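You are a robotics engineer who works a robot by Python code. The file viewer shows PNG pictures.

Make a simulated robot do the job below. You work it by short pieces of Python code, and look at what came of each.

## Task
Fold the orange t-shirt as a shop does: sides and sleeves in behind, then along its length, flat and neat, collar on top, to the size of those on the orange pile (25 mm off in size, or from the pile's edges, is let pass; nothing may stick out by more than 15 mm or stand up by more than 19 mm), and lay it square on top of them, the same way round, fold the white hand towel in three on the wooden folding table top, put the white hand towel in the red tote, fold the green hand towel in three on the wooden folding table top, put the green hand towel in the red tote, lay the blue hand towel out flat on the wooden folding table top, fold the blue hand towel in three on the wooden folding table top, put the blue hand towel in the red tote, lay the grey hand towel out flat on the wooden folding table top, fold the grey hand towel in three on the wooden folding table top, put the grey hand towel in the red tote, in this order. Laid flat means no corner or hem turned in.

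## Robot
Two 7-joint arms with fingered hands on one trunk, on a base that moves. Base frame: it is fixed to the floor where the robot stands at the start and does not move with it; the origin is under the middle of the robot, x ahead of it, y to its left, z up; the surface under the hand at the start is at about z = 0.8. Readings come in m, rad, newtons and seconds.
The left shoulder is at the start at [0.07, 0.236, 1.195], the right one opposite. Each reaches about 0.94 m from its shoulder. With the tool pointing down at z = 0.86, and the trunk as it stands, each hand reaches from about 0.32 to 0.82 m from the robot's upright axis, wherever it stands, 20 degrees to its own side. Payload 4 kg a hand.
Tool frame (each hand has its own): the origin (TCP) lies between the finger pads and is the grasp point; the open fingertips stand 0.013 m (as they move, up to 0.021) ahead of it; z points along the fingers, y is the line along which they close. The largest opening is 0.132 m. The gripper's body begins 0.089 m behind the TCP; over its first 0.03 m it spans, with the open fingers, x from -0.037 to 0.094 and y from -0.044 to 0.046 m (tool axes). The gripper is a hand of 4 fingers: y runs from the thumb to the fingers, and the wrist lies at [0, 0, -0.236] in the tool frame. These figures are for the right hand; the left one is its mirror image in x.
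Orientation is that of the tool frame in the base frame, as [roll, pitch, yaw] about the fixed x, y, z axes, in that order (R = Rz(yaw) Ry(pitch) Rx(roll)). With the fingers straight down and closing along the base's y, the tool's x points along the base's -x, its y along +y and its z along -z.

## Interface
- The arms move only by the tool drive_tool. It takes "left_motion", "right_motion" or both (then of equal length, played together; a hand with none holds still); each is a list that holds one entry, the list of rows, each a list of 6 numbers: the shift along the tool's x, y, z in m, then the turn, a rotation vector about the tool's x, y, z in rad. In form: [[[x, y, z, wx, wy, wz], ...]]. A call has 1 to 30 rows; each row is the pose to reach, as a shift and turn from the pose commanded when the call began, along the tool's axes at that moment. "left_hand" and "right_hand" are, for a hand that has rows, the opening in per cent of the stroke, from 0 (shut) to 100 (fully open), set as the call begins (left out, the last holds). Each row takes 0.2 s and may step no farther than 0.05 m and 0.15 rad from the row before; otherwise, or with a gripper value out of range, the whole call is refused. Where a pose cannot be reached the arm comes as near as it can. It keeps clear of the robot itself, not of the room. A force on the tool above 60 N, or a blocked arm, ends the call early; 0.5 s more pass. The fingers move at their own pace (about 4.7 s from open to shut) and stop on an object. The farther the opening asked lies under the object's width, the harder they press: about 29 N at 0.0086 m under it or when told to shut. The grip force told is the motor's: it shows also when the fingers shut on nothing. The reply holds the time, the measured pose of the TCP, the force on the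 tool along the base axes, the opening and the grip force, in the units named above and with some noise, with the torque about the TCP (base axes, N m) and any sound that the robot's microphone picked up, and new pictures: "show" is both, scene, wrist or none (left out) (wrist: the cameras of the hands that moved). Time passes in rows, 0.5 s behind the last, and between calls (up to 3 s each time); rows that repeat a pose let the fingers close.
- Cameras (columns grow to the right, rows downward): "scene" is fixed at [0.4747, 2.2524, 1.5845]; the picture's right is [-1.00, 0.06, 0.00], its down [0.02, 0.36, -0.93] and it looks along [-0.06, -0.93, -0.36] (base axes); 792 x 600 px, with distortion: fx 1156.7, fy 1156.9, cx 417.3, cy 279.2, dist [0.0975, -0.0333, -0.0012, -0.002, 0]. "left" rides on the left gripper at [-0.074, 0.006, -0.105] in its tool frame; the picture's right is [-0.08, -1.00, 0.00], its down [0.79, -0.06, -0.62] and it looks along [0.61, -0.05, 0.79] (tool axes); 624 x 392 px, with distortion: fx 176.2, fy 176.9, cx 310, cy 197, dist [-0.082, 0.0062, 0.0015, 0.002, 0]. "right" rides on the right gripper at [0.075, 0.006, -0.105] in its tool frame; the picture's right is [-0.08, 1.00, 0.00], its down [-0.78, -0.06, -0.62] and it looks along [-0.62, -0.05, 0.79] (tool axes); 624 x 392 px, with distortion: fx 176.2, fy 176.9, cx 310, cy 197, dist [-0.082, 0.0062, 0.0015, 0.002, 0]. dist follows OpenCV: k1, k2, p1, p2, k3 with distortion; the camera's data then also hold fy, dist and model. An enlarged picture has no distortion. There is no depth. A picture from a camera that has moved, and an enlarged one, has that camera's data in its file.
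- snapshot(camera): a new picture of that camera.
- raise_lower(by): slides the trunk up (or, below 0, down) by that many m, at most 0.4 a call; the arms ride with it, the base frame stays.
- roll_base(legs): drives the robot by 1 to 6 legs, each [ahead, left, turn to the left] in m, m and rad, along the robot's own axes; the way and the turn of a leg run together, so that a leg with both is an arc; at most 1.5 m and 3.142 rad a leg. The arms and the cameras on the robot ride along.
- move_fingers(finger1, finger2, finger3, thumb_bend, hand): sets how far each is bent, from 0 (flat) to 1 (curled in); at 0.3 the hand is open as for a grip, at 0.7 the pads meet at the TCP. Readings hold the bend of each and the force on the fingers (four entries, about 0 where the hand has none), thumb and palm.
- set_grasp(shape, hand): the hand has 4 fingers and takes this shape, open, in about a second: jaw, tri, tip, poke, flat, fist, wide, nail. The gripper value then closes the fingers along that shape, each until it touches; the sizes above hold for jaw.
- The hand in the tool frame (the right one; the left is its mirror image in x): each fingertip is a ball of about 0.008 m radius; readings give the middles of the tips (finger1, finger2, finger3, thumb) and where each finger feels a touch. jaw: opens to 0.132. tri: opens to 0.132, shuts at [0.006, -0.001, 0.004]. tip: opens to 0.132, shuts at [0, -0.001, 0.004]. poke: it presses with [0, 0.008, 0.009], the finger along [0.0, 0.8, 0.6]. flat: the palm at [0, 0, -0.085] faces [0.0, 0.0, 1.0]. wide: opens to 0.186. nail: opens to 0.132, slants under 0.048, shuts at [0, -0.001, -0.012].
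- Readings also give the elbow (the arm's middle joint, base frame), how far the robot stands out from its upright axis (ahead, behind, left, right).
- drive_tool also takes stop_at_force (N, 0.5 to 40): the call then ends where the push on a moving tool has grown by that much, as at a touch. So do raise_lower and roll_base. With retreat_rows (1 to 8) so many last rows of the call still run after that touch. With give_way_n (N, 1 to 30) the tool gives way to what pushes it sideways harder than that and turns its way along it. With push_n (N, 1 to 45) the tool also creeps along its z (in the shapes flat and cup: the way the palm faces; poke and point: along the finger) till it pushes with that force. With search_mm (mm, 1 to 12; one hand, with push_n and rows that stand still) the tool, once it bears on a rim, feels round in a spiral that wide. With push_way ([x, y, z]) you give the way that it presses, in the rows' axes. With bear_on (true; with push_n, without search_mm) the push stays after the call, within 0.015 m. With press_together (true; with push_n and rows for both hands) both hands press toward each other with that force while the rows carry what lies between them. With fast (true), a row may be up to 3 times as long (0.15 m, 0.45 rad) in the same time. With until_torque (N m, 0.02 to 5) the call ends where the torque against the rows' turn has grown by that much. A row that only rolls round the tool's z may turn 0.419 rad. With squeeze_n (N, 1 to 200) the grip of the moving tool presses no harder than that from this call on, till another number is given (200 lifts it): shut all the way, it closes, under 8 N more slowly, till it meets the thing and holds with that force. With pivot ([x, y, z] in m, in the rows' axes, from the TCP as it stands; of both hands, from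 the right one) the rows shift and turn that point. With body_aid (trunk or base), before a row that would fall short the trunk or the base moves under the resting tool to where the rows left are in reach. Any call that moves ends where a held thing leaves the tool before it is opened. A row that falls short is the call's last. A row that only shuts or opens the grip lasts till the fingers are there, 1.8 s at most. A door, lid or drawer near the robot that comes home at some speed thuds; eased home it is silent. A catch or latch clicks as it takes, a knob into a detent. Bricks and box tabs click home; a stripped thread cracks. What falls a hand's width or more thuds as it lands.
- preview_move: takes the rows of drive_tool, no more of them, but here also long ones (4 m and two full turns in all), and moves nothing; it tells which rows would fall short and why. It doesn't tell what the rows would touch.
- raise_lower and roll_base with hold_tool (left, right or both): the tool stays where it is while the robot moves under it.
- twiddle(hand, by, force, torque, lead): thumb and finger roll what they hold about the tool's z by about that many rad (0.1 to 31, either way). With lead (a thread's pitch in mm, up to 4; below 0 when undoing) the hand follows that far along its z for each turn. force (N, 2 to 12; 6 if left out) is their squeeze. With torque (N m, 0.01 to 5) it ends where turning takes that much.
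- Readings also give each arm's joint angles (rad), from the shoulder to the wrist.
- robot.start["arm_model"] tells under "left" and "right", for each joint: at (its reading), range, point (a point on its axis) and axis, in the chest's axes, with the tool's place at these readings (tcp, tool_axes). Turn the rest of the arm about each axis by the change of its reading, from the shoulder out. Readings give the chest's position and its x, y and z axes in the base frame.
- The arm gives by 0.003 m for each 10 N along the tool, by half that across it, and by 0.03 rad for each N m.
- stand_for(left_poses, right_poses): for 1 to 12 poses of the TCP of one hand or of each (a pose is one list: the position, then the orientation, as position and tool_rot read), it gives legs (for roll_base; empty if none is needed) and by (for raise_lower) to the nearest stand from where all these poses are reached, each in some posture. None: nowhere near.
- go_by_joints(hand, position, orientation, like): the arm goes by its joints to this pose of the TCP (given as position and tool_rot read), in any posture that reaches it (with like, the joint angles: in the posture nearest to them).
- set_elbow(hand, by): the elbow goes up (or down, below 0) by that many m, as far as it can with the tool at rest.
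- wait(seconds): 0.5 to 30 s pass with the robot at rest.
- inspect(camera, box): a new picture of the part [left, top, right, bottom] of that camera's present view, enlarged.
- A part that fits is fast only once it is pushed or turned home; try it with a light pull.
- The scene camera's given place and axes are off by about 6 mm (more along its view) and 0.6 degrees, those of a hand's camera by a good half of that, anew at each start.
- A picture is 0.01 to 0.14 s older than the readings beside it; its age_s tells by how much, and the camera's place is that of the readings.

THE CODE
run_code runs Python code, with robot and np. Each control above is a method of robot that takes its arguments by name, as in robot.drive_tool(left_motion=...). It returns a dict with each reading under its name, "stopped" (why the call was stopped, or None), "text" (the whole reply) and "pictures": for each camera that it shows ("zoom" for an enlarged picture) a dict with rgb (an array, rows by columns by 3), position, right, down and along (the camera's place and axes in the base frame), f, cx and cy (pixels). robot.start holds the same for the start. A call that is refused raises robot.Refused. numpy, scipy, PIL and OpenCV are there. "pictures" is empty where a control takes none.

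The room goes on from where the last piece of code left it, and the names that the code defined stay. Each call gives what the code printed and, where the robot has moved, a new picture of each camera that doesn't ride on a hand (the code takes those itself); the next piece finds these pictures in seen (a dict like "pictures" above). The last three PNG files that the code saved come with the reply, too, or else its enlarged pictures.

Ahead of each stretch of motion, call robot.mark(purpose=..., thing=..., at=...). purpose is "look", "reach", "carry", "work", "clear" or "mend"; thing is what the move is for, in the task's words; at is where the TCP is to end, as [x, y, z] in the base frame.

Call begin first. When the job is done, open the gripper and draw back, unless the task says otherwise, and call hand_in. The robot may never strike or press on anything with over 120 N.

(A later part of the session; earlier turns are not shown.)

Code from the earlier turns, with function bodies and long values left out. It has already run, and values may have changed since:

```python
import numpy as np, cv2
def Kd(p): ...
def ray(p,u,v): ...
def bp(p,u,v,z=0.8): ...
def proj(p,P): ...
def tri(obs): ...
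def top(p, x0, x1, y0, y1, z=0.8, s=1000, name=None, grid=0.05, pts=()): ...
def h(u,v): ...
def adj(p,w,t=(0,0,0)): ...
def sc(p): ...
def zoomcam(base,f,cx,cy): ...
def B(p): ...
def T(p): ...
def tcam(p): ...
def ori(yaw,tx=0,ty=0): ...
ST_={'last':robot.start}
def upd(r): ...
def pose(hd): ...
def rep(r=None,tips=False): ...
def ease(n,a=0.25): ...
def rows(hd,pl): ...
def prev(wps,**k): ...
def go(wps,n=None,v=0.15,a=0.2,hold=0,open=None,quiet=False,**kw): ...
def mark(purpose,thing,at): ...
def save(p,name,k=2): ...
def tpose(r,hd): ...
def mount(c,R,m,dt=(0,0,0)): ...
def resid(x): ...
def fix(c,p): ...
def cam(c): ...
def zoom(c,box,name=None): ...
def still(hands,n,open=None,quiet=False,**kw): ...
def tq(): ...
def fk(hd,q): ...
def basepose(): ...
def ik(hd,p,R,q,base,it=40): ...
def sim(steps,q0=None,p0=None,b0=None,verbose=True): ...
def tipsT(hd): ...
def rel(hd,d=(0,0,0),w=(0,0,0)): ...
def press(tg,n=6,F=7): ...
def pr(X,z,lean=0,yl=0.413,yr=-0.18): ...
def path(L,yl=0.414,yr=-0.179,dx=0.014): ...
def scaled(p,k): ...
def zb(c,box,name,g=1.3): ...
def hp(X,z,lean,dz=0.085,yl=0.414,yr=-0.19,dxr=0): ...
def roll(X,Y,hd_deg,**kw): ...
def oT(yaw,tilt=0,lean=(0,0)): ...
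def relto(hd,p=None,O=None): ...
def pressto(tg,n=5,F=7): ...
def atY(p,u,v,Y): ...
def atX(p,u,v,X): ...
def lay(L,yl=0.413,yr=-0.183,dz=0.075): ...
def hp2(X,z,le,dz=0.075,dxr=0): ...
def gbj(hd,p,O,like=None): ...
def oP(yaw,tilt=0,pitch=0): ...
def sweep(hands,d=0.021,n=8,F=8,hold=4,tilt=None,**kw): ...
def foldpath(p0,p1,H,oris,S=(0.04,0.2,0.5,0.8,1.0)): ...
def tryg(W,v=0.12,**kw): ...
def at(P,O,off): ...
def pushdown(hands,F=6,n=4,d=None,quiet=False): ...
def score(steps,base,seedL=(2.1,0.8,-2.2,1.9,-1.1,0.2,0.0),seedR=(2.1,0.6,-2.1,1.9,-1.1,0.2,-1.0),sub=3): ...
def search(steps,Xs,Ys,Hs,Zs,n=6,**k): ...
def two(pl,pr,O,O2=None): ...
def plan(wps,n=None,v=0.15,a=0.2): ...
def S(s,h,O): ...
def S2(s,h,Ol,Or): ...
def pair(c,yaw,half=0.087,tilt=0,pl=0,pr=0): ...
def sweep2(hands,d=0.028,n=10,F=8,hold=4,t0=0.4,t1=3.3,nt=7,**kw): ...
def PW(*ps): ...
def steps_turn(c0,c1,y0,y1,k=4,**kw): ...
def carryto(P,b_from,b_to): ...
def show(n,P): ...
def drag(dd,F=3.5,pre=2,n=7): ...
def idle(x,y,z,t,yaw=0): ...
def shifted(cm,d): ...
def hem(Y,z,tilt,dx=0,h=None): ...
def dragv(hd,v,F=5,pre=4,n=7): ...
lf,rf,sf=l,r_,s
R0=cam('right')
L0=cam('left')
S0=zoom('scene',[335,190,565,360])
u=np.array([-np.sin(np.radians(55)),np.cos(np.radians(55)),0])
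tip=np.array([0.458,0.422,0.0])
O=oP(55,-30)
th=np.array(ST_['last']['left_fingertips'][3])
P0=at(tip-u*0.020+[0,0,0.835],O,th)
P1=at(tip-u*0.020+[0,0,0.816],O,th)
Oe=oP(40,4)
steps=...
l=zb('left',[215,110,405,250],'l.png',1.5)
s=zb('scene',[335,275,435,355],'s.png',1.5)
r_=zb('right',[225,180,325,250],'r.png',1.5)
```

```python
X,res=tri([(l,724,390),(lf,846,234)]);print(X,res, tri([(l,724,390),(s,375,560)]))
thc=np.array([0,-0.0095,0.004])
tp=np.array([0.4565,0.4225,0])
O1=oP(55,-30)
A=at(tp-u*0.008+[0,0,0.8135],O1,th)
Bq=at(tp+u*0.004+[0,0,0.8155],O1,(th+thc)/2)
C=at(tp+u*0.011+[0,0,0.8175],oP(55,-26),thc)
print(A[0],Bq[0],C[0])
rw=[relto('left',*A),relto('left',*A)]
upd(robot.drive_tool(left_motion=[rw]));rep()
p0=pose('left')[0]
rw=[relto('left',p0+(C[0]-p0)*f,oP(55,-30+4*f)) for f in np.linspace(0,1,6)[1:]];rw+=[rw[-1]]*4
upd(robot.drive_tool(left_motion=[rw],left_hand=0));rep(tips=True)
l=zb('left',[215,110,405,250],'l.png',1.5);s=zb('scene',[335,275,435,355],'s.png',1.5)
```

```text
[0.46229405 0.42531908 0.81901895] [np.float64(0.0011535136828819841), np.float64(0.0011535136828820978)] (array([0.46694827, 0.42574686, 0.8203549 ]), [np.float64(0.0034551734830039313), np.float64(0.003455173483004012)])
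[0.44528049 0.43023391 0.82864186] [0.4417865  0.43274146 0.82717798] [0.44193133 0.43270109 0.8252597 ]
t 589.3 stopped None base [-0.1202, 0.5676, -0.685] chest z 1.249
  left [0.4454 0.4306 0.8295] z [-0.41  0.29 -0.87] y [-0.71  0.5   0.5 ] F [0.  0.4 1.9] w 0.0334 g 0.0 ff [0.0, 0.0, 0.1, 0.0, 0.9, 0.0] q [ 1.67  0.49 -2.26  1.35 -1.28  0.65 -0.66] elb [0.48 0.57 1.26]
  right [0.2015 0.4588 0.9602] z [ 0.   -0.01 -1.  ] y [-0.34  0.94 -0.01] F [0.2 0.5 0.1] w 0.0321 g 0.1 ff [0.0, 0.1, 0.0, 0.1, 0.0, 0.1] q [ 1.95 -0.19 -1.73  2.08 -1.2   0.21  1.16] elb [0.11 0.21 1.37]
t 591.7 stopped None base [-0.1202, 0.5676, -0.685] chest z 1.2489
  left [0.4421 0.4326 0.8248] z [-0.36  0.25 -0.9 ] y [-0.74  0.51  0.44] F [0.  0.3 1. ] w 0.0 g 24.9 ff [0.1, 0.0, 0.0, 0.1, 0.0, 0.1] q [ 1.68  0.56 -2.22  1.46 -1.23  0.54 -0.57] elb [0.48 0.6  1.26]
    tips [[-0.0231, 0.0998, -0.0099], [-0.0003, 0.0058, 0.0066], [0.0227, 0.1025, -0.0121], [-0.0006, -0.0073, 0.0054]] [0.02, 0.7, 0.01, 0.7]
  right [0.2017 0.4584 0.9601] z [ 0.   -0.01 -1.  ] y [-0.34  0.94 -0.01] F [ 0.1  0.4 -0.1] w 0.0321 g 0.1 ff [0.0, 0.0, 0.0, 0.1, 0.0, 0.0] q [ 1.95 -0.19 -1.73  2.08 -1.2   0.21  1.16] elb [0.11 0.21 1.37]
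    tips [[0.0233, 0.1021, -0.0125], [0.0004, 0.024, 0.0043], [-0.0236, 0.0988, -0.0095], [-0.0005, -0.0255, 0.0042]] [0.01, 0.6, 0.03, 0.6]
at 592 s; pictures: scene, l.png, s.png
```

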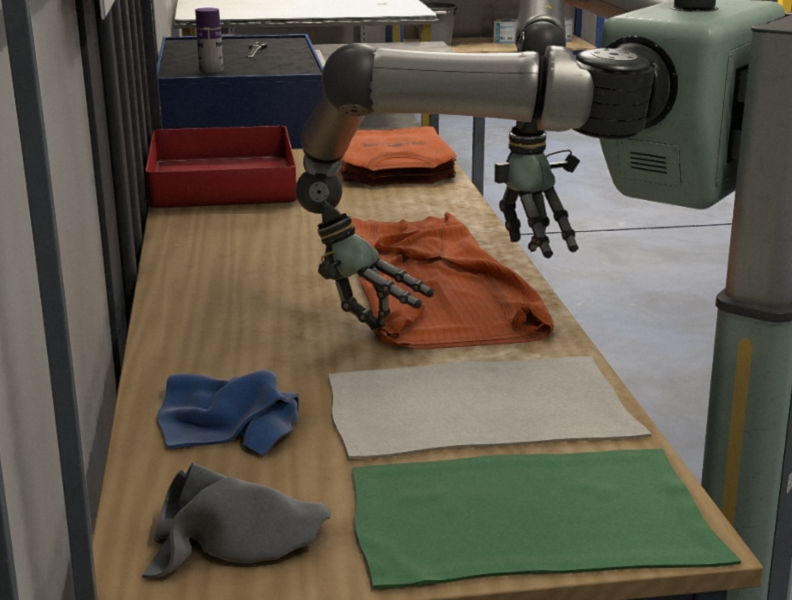

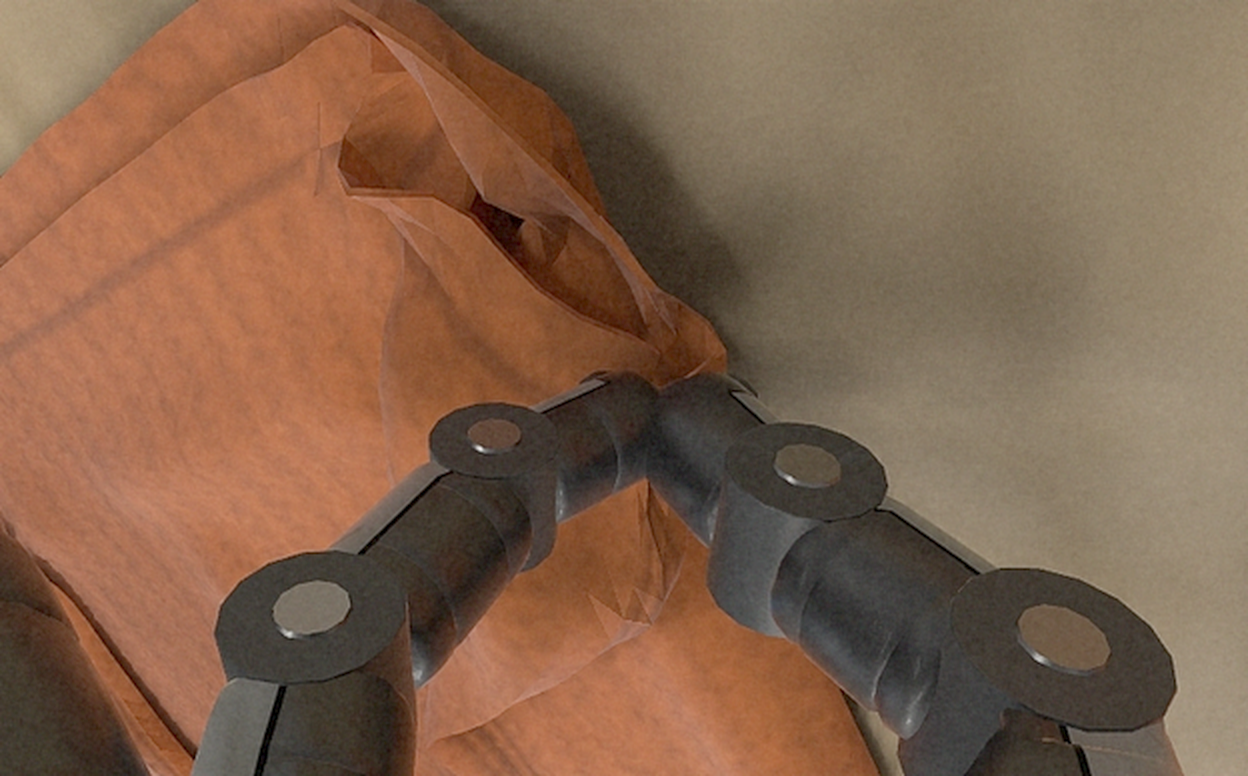

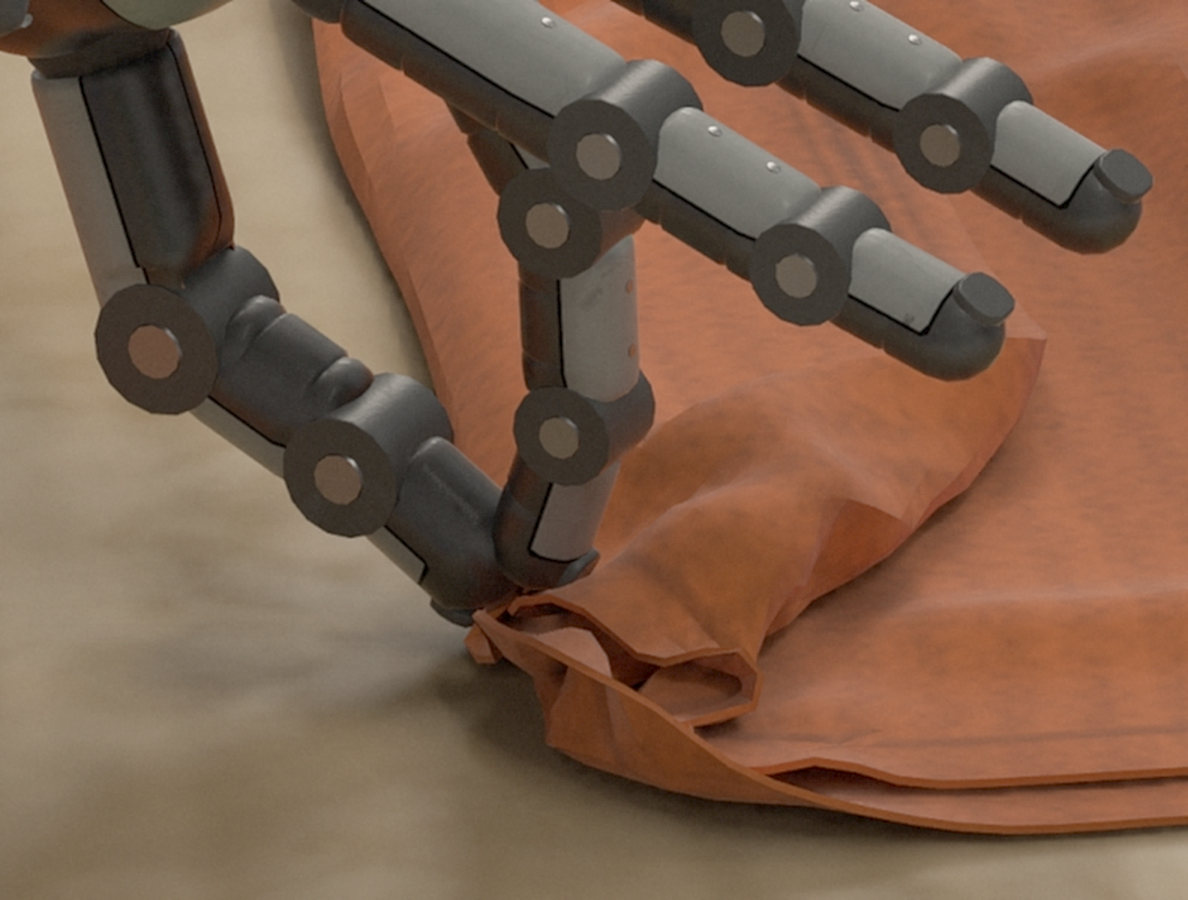

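```python
W1=((0.450,0.436,0.842),oP(65,-22));W2=((0.447,0.450,0.853),oP(98,-8))
sim([(None,{'left':W1}),(None,{'left':W2}),(None,{'left':((0.447,0.45,0.825),oP(98,-8))}),(None,{'left':((0.405,0.475,0.865),oP(55,-5))}),(None,{'left':((0.365,0.50,0.83),oP(10,3))})])
tryg({'left':[W1,W2]},v=0.06,a=0.35,open=26,hold=1);print(tipsT('left').round(4))
l=zb('left',[215,110,405,250],'l.png',1.5);s=zb('scene',[335,275,435,355],'s.png',1.5);r_=zb('right',[225,180,325,250],'r.png',1.5)
```

```text
base [ -0.07   0.58 -44.5    1.25] gap 0.28 | l err 0.000 q [1.7, 0.7, -2.2, 1.5, -1.2, 0.5, -0.4] elb [0.49, 0.63, 1.28] | r err 0.000 q [2.0, -0.2, -1.8, 2.1, -1.1, 0.2, 1.1] elb [0.1, 0.22, 1.38]
base [ -0.07   0.58 -44.5    1.25] gap 0.26 | l err 0.000 q [1.8, 0.9, -2.1, 1.9, -1.1, 0.1, 0.3] elb [0.49, 0.72, 1.28] | r err 0.000 q [2.0, -0.2, -1.8, 2.1, -1.1, 0.3, 1.1] elb [0.1, 0.22, 1.39]
base [ -0.07   0.58 -44.5    1.25] gap 0.26 | l err 0.000 q [1.7, 0.9, -2.1, 1.9, -1.1, 0.1, 0.3] elb [0.49, 0.71, 1.26] | r err 0.000 q [2.0, -0.2, -1.8, 2.1, -1.1, 0.3, 1.2] elb [0.1, 0.22, 1.4]
base [ -0.07   0.58 -44.5    1.25] gap 0.21 | l err 0.000 q [1.8, 0.9, -2.2, 2.1, -1.2, 0.0, -0.3] elb [0.49, 0.71, 1.3] | r err 0.000 q [2.1, -0.2, -1.8, 2.1, -1.1, 0.3, 1.2] elb [0.1, 0.22, 1.4]
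base [ -0.07   0.58 -44.5    1.25] gap 0.17 | l err 0.000 q [1.8, 0.9, -2.2, 2.3, -1.1, -0.3, -1.0] elb [0.49, 0.73, 1.27] | r err 0.000 q [2.1, -0.2, -1.8, 2.1, -1.0, 0.3, 1.2] elb [0.1, 0.22, 1.4]
t 597.9 stopped None base [-0.1202, 0.5676, -0.685] chest z 1.2505
  left [0.4465 0.4502 0.8529] z [-0.14 -0.02 -0.99] y [-0.98 -0.13  0.14] F [0.  0.2 0.7] w 0.033 g 0.1 ff [0.0, 0.1, 0.0, 0.0, 0.0, 0.0] q [ 1.73  0.92 -2.06  1.92 -1.15  0.1   0.3 ] elb [0.5  0.72 1.27]
  right [0.2016 0.4584 0.9601] z [ 0.   -0.01 -1.  ] y [-0.34  0.94 -0.01] F [ 0.2  0.4 -0.3] w 0.0321 g 0.1 ff [0.0, 0.0, 0.0, 0.0, 0.0, 0.1] q [ 1.95 -0.19 -1.73  2.08 -1.19  0.21  1.16] elb [0.11 0.21 1.37]
[[0.3439 0.4596 0.8796]
 [0.4213 0.4462 0.8507]
 [0.3506 0.4146 0.8795]
 [0.4725 0.4542 0.8453]]
at 598 s; pictures: scene, l.png, s.png, r.png
```

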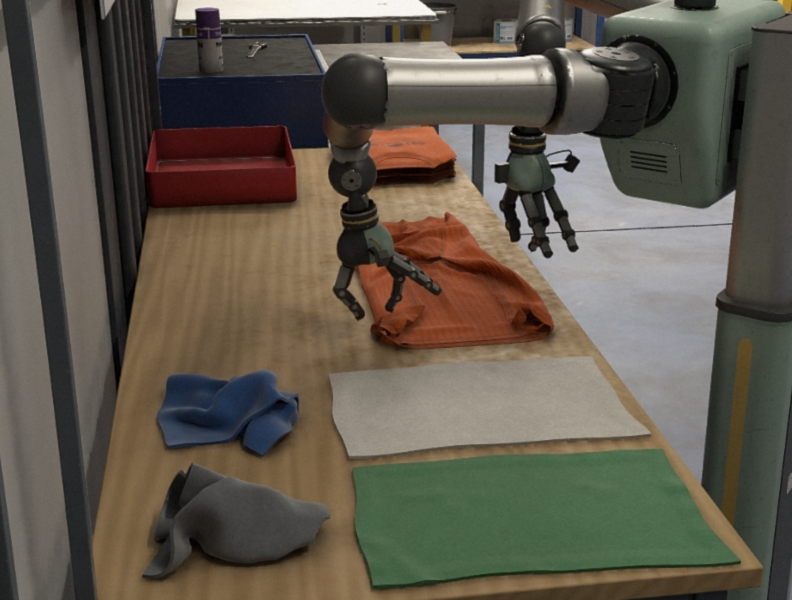

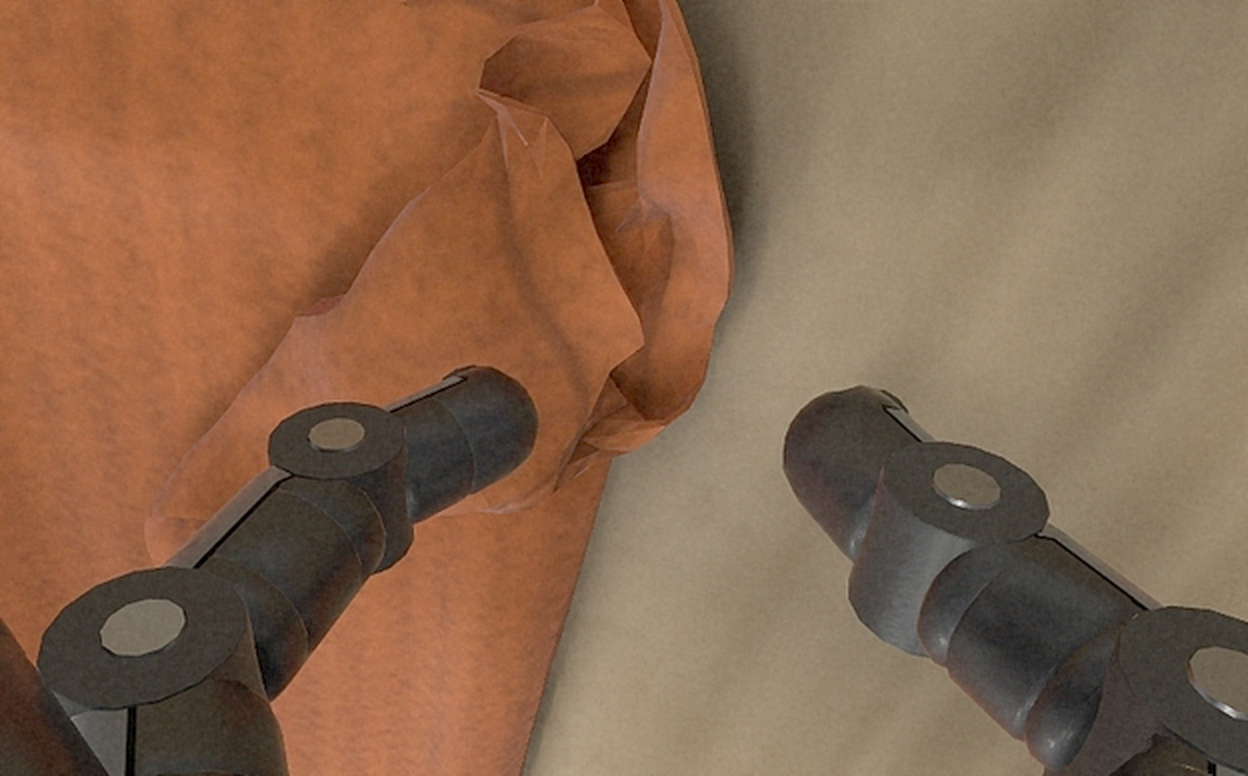

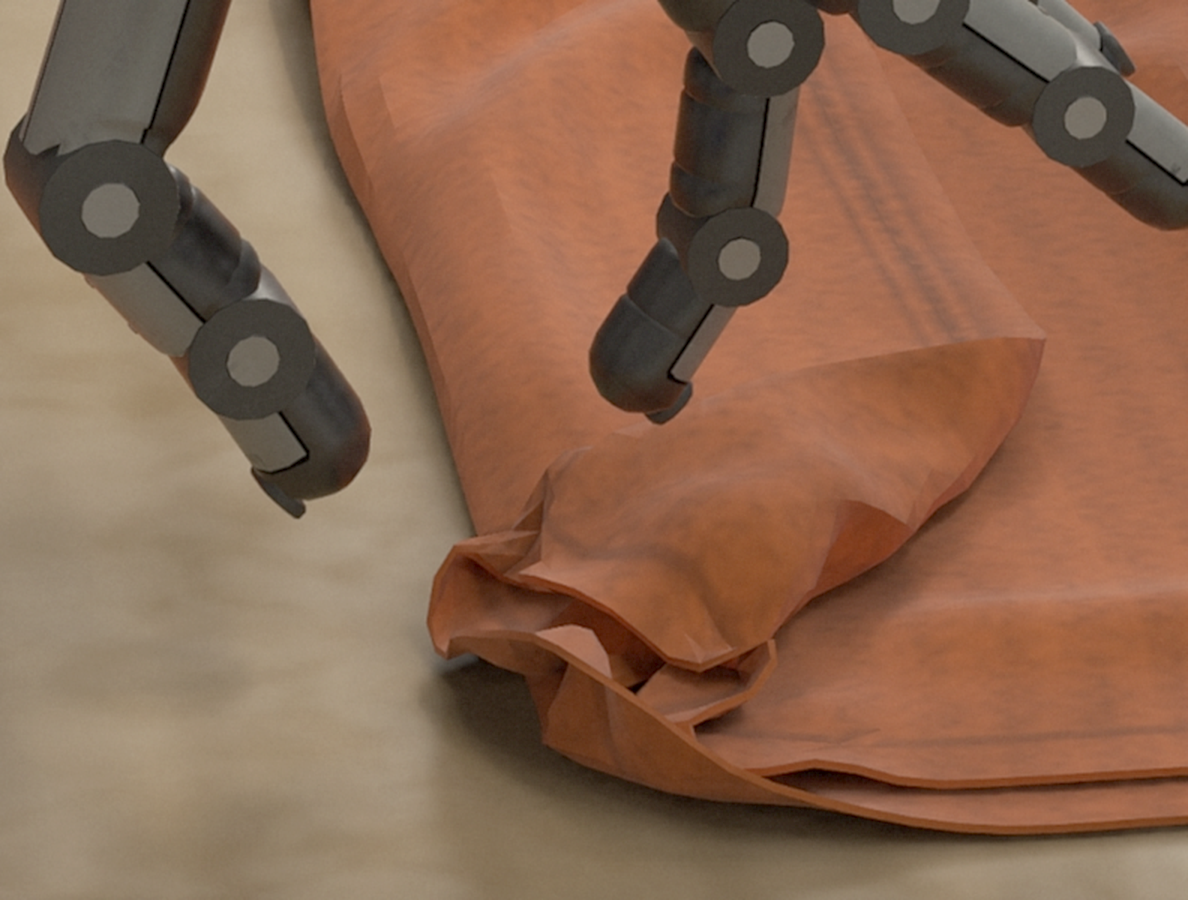

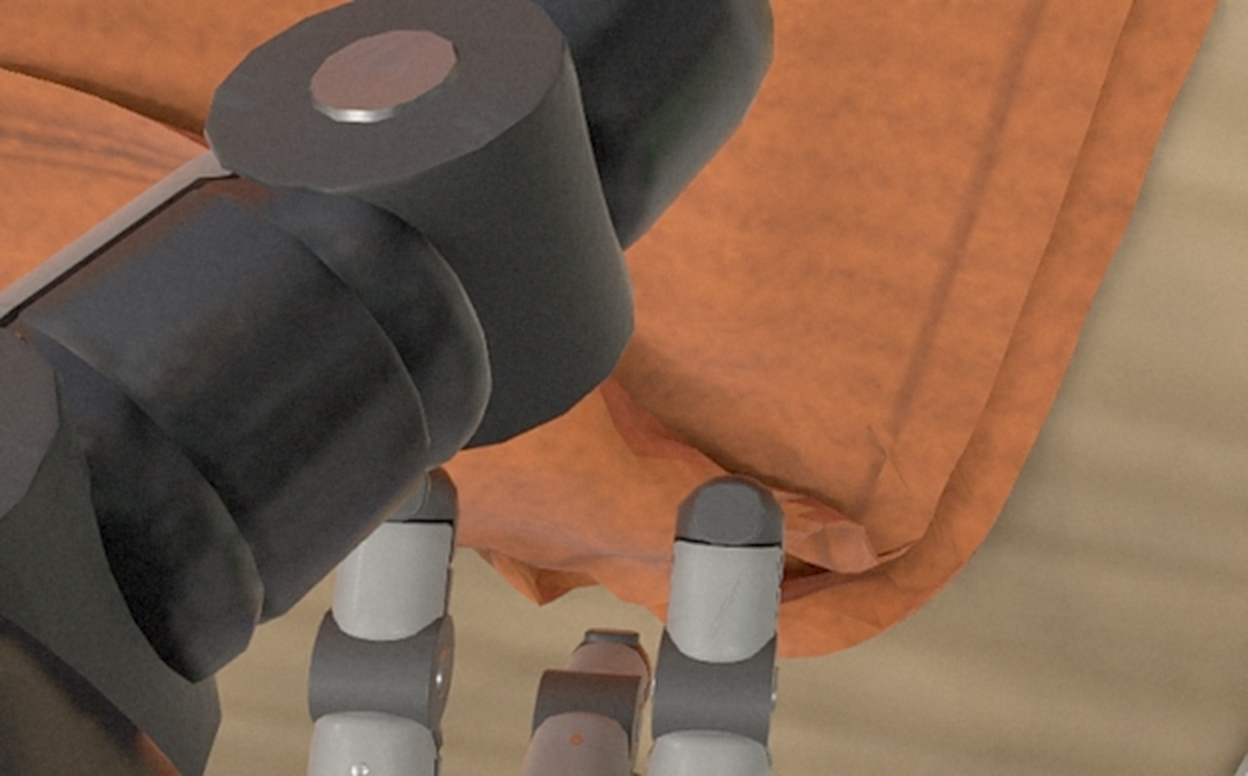

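```python
print(tri([(l,640,345),(s,520,572)]),tri([(l,480,92),(s,700,665)]),tri([(l,690,410),(s,440,655)]),tri([(l,645,420),(s,455,548)]),sep='\n')
th45=np.array([0,-0.0385,0.004]);Ow=oP(72,-24)
W=[at((0.474,0.428,0.836),oP(82,-18),th45),at((0.468,0.422,0.8225),Ow,th45),at((0.445,0.434,0.8235),Ow,th45),at((0.420,0.450,0.8245),Ow,th45)]
tryg({'left':W},v=0.05,a=0.35,open=45);print(tipsT('left').round(4))
l=zb('left',[215,110,405,250],'l.png',1.5);s=zb('scene',[335,275,455,365],'s.png',1.5)
```

```text
(array([0.44562473, 0.44785181, 0.82346575]), [np.float64(0.005033584608357807), np.float64(0.005033584608357797)])
(array([0.41959348, 0.48215213, 0.82442621]), [np.float64(0.009287182703906313), np.float64(0.009287182703906244)])
(array([0.45668834, 0.42325507, 0.8000418 ]), [np.float64(0.0031196931879856667), np.float64(0.0031196931879857916)])
(array([0.45149291, 0.43057382, 0.81979124]), [np.float64(0.006761198325221855), np.float64(0.006761198325221965)])
t 604.2 stopped None base [-0.1202, 0.5676, -0.685] chest z 1.2489
  left [0.3889 0.4598 0.8436] z [-0.38  0.13 -0.92] y [-0.87  0.28  0.4 ] F [0.  0.2 0.9] w 0.0581 g 0.1 ff [0.1, 0.0, 0.0, 0.0, 0.0, 0.0] q [ 1.7   0.81 -2.11  1.83 -1.17  0.38 -0.13] elb [0.5  0.68 1.27]
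  right [0.2017 0.4585 0.9601] z [ 0.   -0.01 -1.  ] y [-0.34  0.94 -0.01] F [ 0.   0.2 -0.3] w 0.0321 g 0.1 ff [0.1, 0.0, 0.0, 0.1, 0.0, 0.0] q [ 1.95 -0.19 -1.73  2.08 -1.2   0.22  1.16] elb [0.11 0.21 1.37]
[[0.3105 0.509  0.8961]
 [0.354  0.4711 0.8532]
 [0.2971 0.4656 0.8956]
 [0.4213 0.4491 0.8238]]
at 604 s; pictures: scene, l.png, s.png
```

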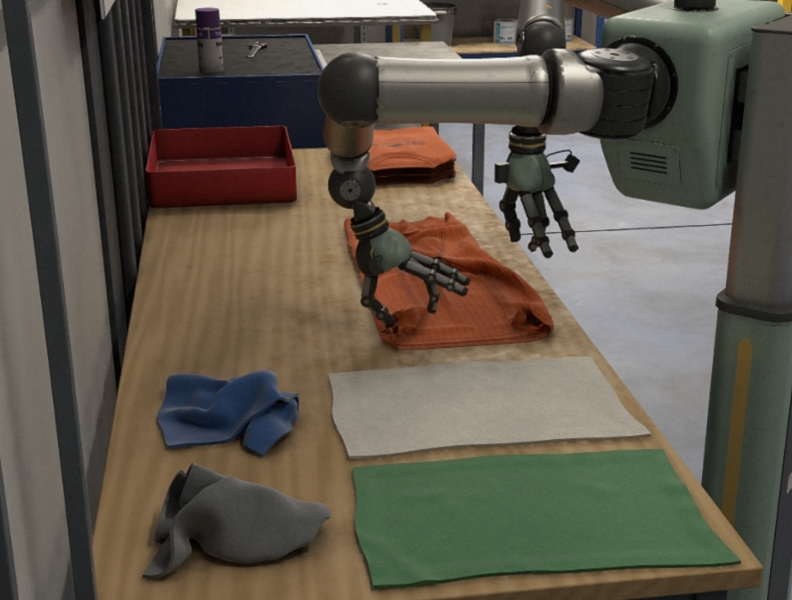

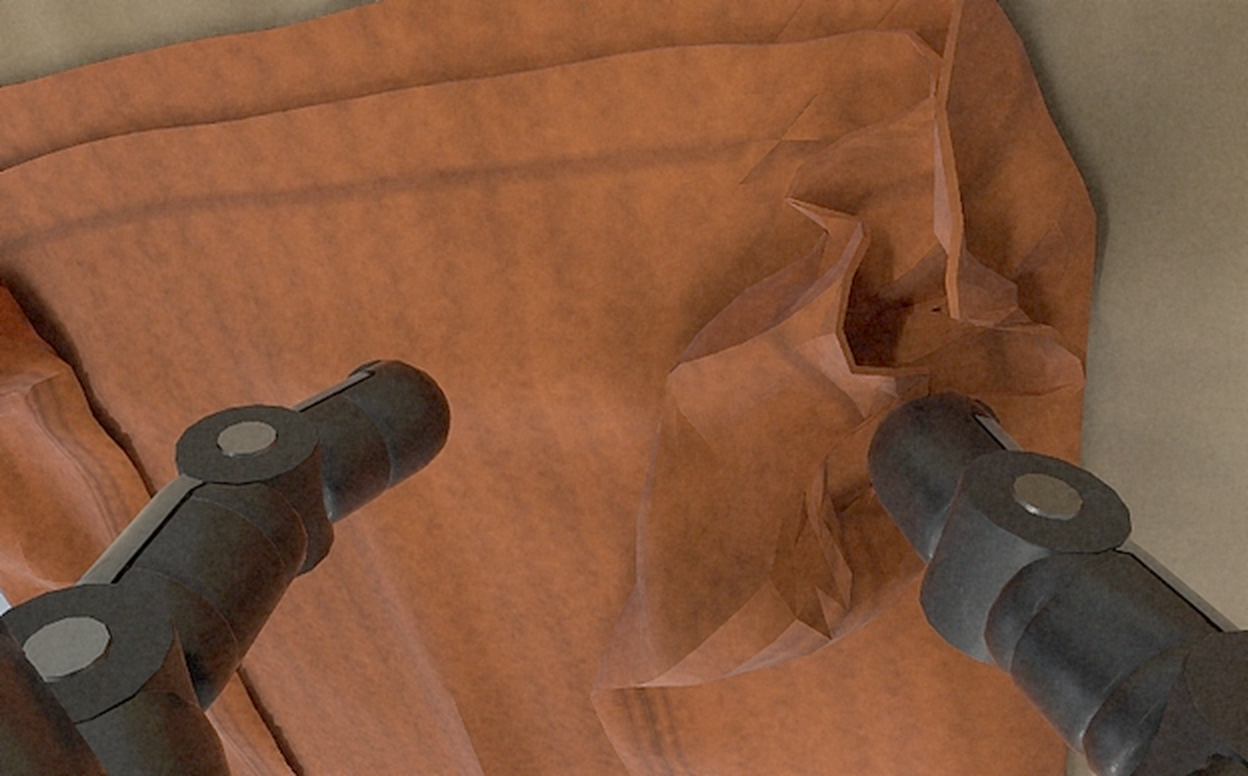

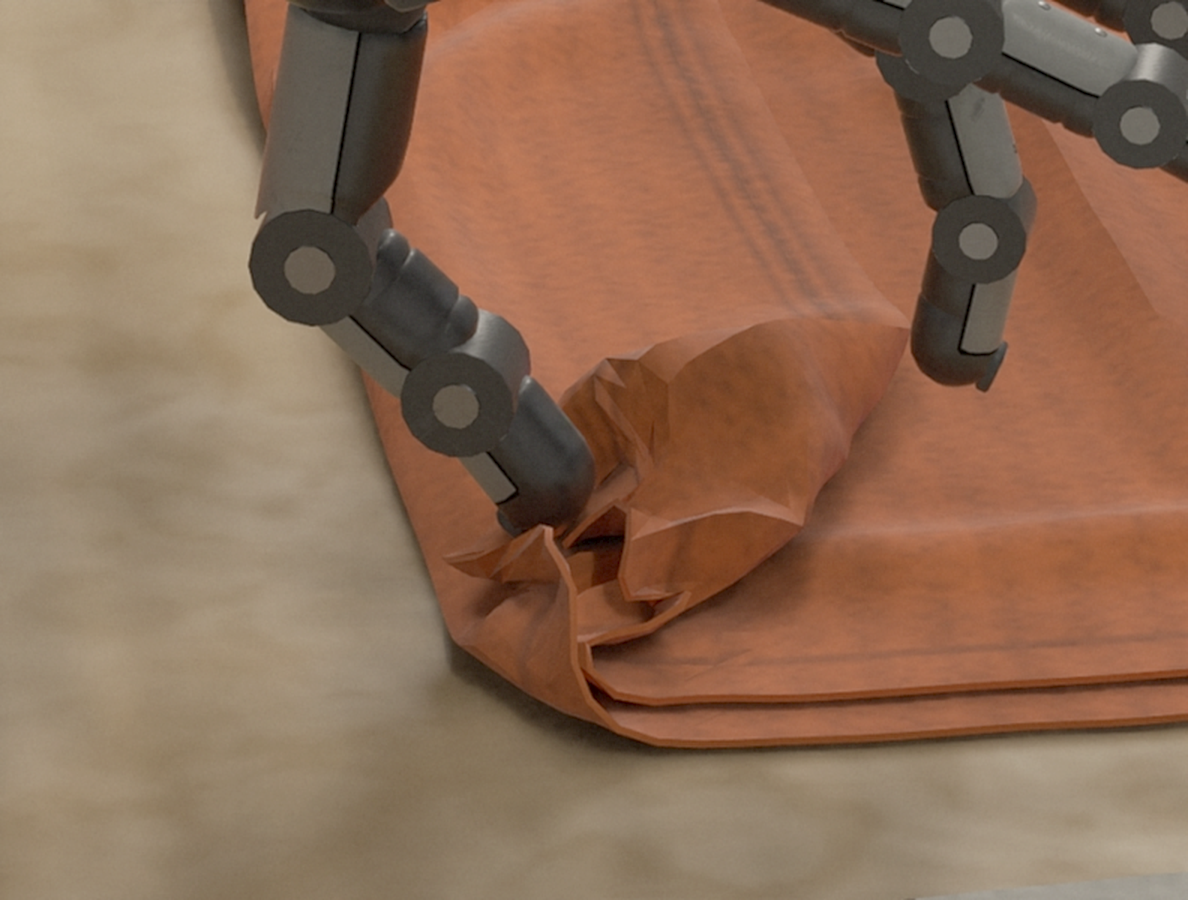

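```python
W=[at((0.385,0.472,0.8235),oP(64,-24),th45),at((0.352,0.494,0.822),oP(58,-24),th45)]
tryg({'left':W},v=0.05,a=0.35);print(tipsT('left').round(4))
l=zb('left',[215,110,405,250],'l.png',1.5);s=zb('scene',[355,275,475,365],'s.png',1.5)
```

```text
t 607.1 stopped None base [-0.1202, 0.5676, -0.685] chest z 1.2495
  left [0.3228 0.5116 0.8419] z [-0.35  0.22 -0.91] y [-0.78  0.48  0.41] F [-0.1  0.4  0.8] w 0.0581 g 0.1 ff [0.1, 0.0, 0.0, 0.0, 0.0, 0.0] q [ 1.69  0.83 -2.14  2.09 -1.18  0.26 -0.16] elb [0.5  0.69 1.26]
  right [0.2016 0.4584 0.96  ] z [ 0.   -0.01 -1.  ] y [-0.34  0.94 -0.01] F [ 0.3  0.2 -0.1] w 0.0321 g 0.0 ff [0.1, 0.1, 0.1, 0.1, 0.1, 0.1] q [ 1.95 -0.19 -1.73  2.08 -1.19  0.21  1.16] elb [0.11 0.21 1.37]
[[0.2589 0.5776 0.8955]
 [0.2917 0.5307 0.852 ]
 [0.2356 0.5385 0.8952]
 [0.3514 0.4936 0.8216]]
at 607 s; pictures: scene, l.png, s.png
```

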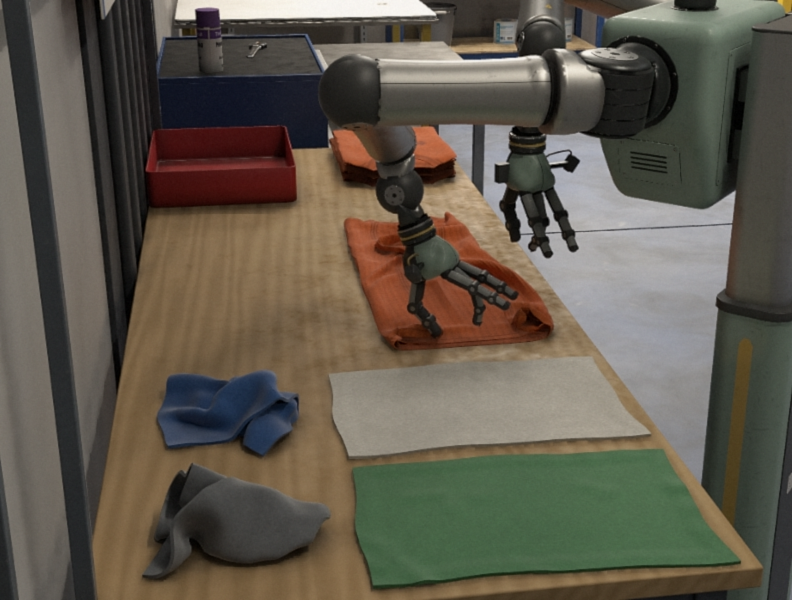

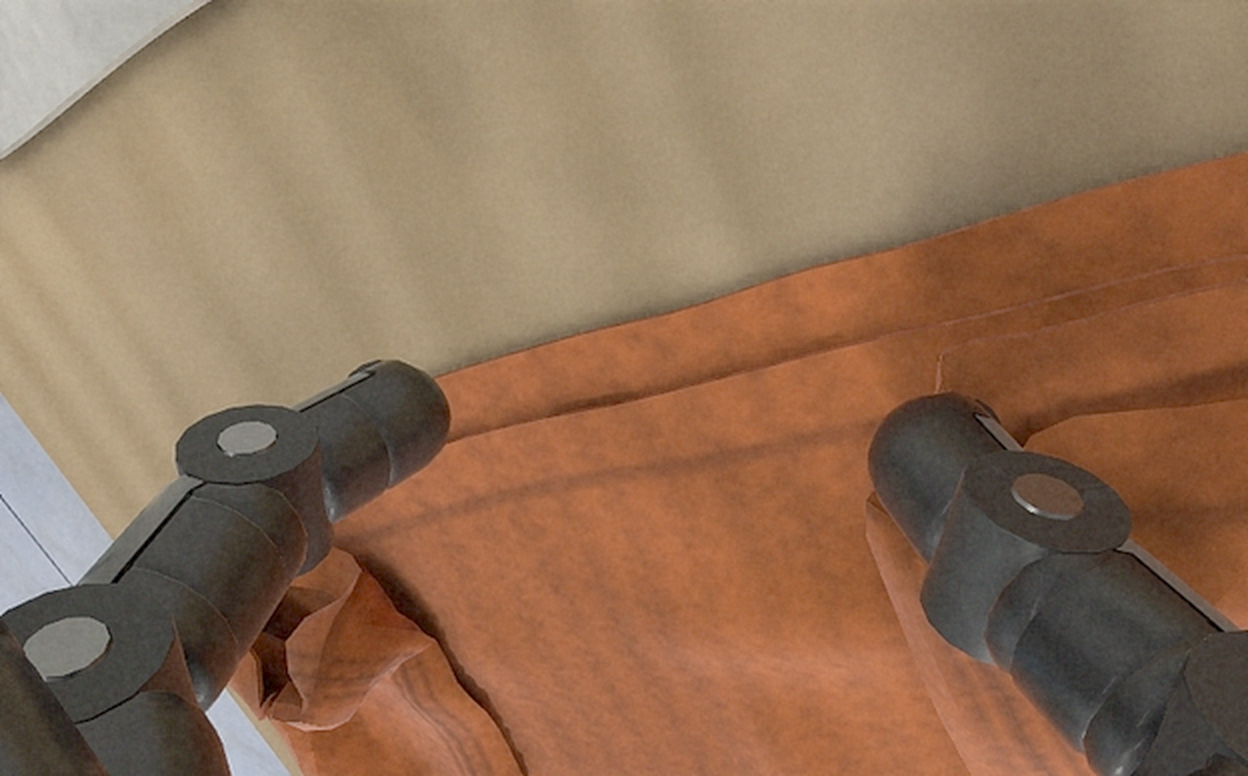

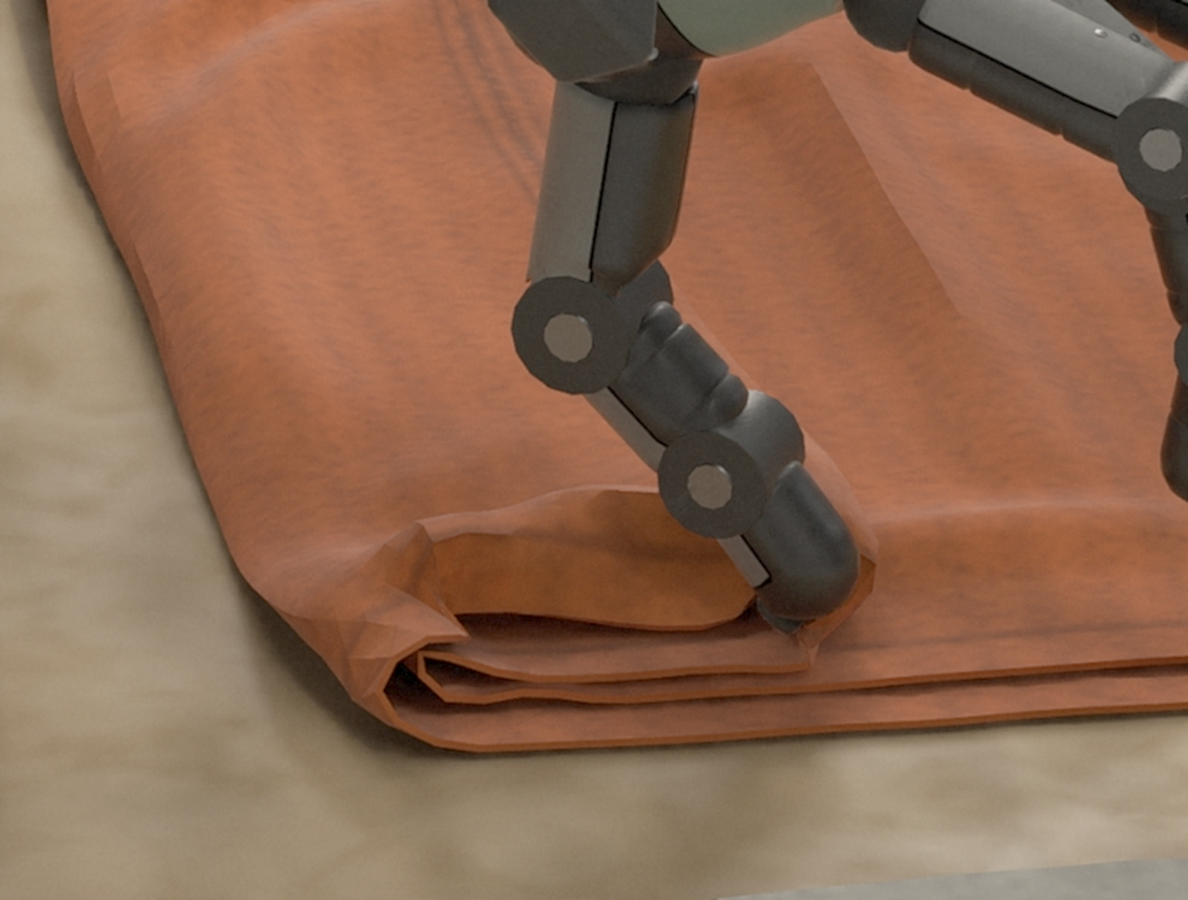

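```python
mark('mend','orange t-shirt, near hem corner',(0.207,0.46,0.865))
W={'left':[((0.322,0.53,0.865),oP(55,-22)),((0.39,0.52,0.91),oP(35,-10)),((0.45,0.49,0.93),oP(10,0))],
   'right':[((0.202,0.459,0.955),oP(18)),((0.204,0.459,0.92),oP(10)),((0.207,0.46,0.868),oP(0))]}
tryg(W,v=0.12,a=0.35,open={'left':40,'right':27},hold=1)
l=zb('left',[200,90,420,260],'l.png',1.5);s=zb('scene',[375,265,575,365],'s.png',1.5);r_=zb('right',[215,105,405,245],'r.png',1.5)
```

```text
t 611.1 stopped None base [-0.1202, 0.5676, -0.685] chest z 1.249
  left [0.4503 0.4895 0.9299] z [-0. -0. -1.] y [-0.18  0.98 -0.  ] F [0.3 0.1 1.2] w 0.0524 g 0.0 ff [0.0, 0.1, 0.0, 0.1, 0.0, 0.0] q [ 2.    1.02 -2.12  2.17 -1.3   0.08 -1.1 ] elb [0.48 0.76 1.32]
  right [0.2071 0.4605 0.8677] z [-0. -0. -1.] y [-0.  1. -0.] F [ 0.3  0.5 -0.2] w 0.0348 g 0.1 ff [0.1, 0.1, 0.0, 0.0, 0.0, 0.0] q [ 1.75 -0.26 -1.91  1.97 -1.15  0.01  1.43] elb [0.14 0.21 1.3 ]
at 611 s; pictures: scene, l.png, s.png, r.png
```

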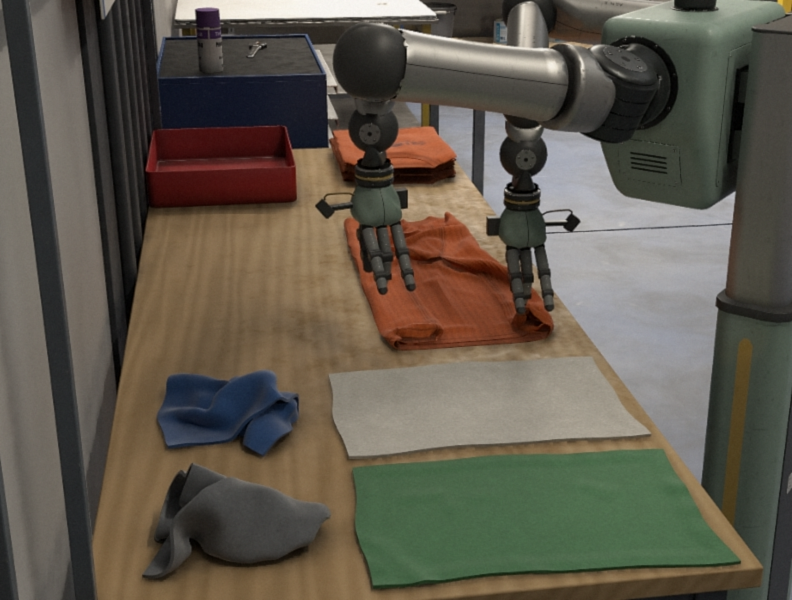

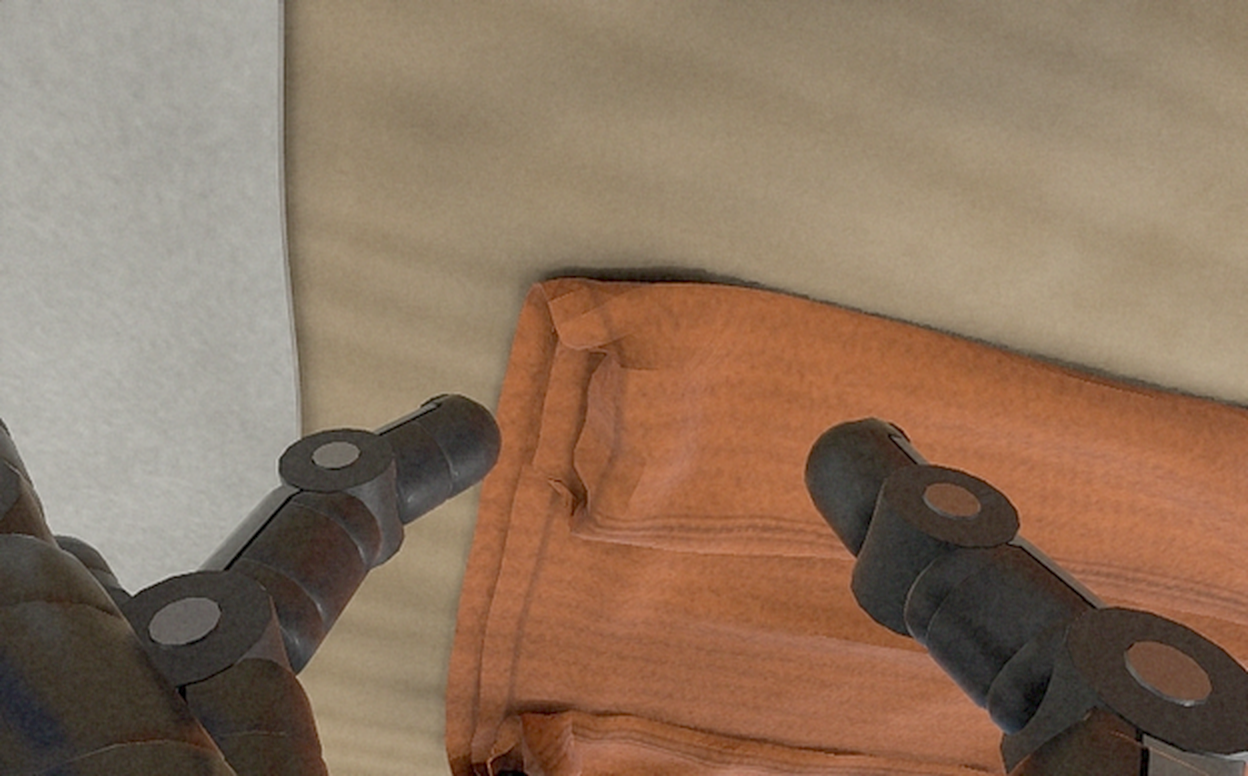

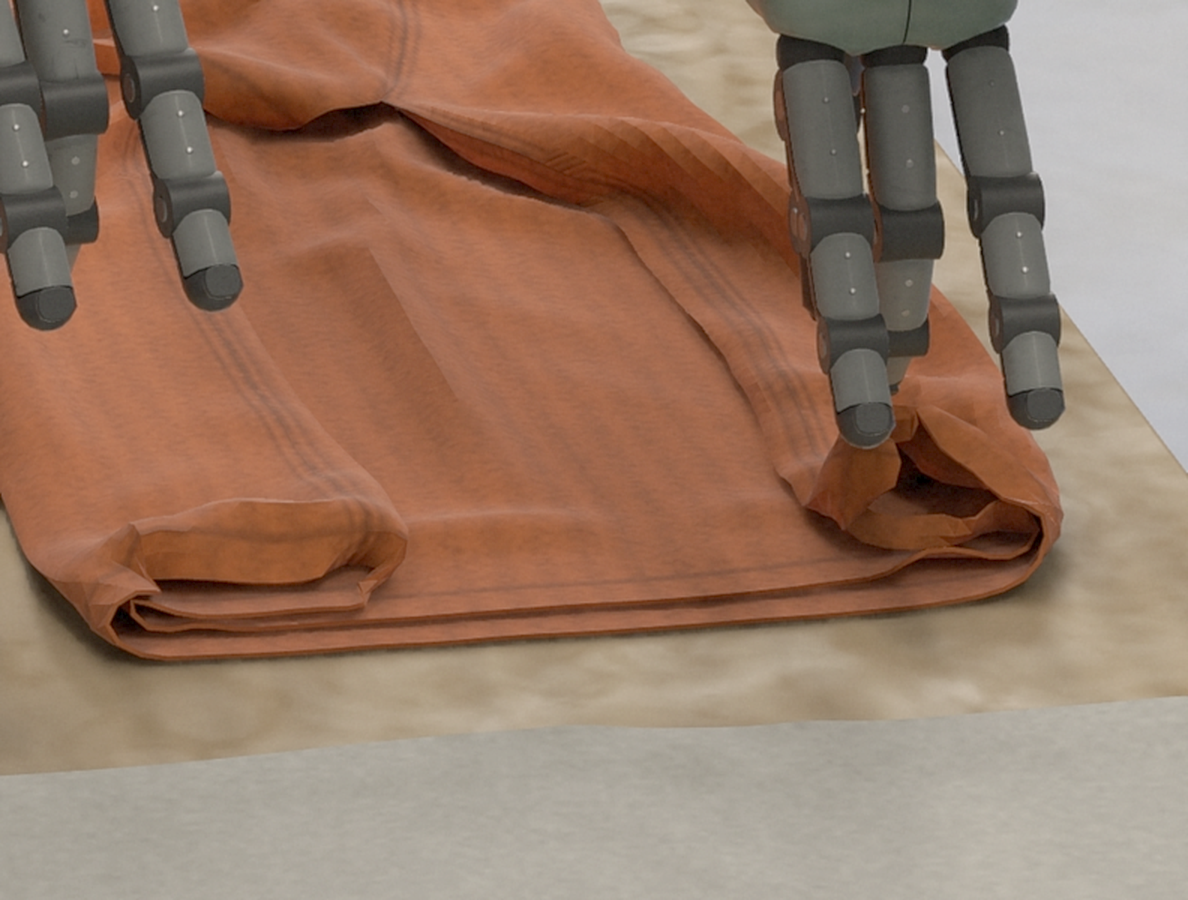

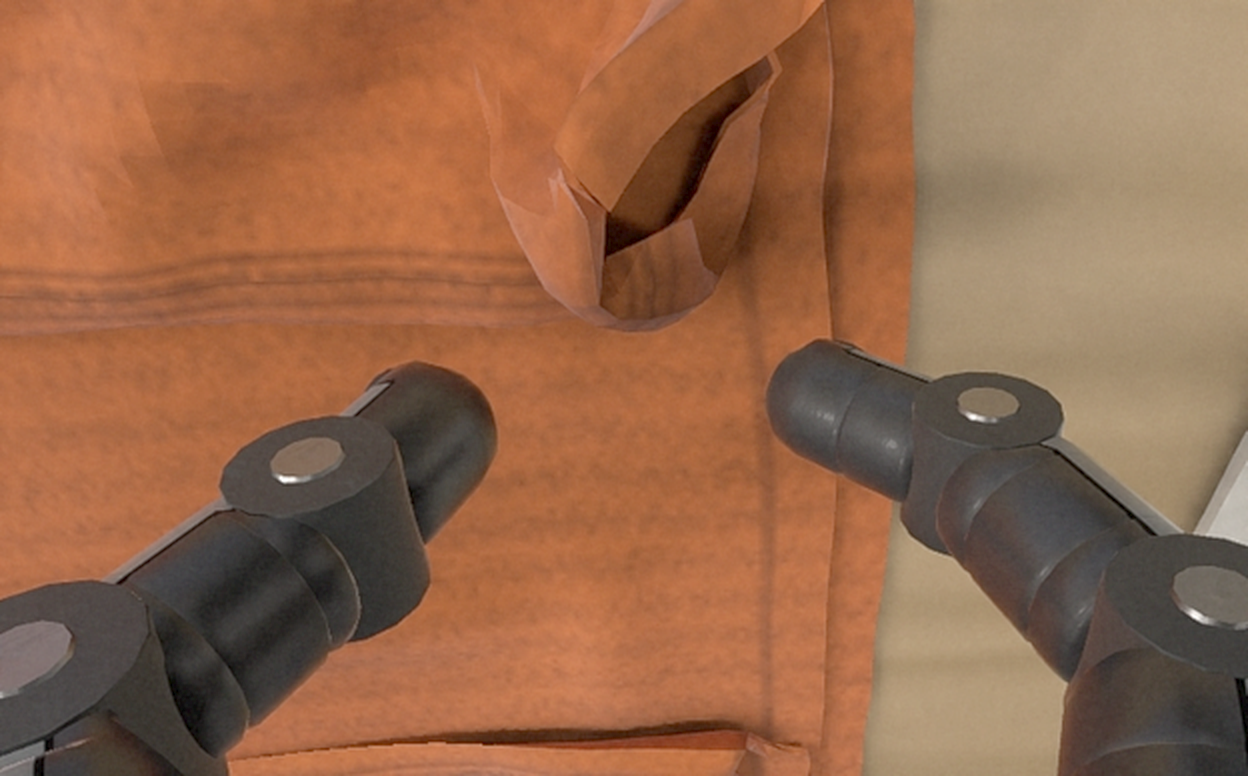

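```python
for nm,(a,b) in dict(seam=(692,220),low=(716,278),top1=(600,305),top2=(560,165),n=(608,212),back=(500,195),base=(560,318)).items():
    print(nm,[bp(r_,a,b,z)[:2].round(3).tolist() for z in (0.81,0.825,0.835,0.845)])
print(tri([(r_,692,220),(s,897,465)]),tri([(r_,600,305),(s,862,410)]),tri([(r_,560,165),(s,918,405)]),tri([(r_,608,212),(s,897,440)]))
```

```text
seam [[0.203, 0.472], [0.197, 0.471], [0.193, 0.471], [0.189, 0.471]]
low [[0.214, 0.476], [0.207, 0.475], [0.203, 0.474], [0.198, 0.474]]
top1 [[0.218, 0.454], [0.211, 0.455], [0.206, 0.456], [0.201, 0.457]]
top2 [[0.191, 0.45], [0.187, 0.451], [0.184, 0.452], [0.181, 0.453]]
n [[0.2, 0.457], [0.195, 0.458], [0.191, 0.458], [0.187, 0.459]]
back [[0.196, 0.439], [0.191, 0.441], [0.187, 0.443], [0.184, 0.444]]
base [[0.22, 0.446], [0.213, 0.448], [0.208, 0.449], [0.203, 0.45]]
(array([0.19990711, 0.46928882, 0.83064811]), [np.float64(0.005066226994979859), np.float64(0.005066226994979701)]) (array([0.20749291, 0.45445302, 0.84155747]), [np.float64(0.00454488255784731), np.float64(0.0045448825578474124)]) (array([0.18819925, 0.4501673 , 0.84005874]), [np.float64(0.006218508504139607), np.float64(0.006218508504139451)]) (array([0.19684441, 0.45639443, 0.83273177]), [np.float64(0.004993871044774316), np.float64(0.004993871044774477)])
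at 611 s; pictures: none, as the robot has not moved
```

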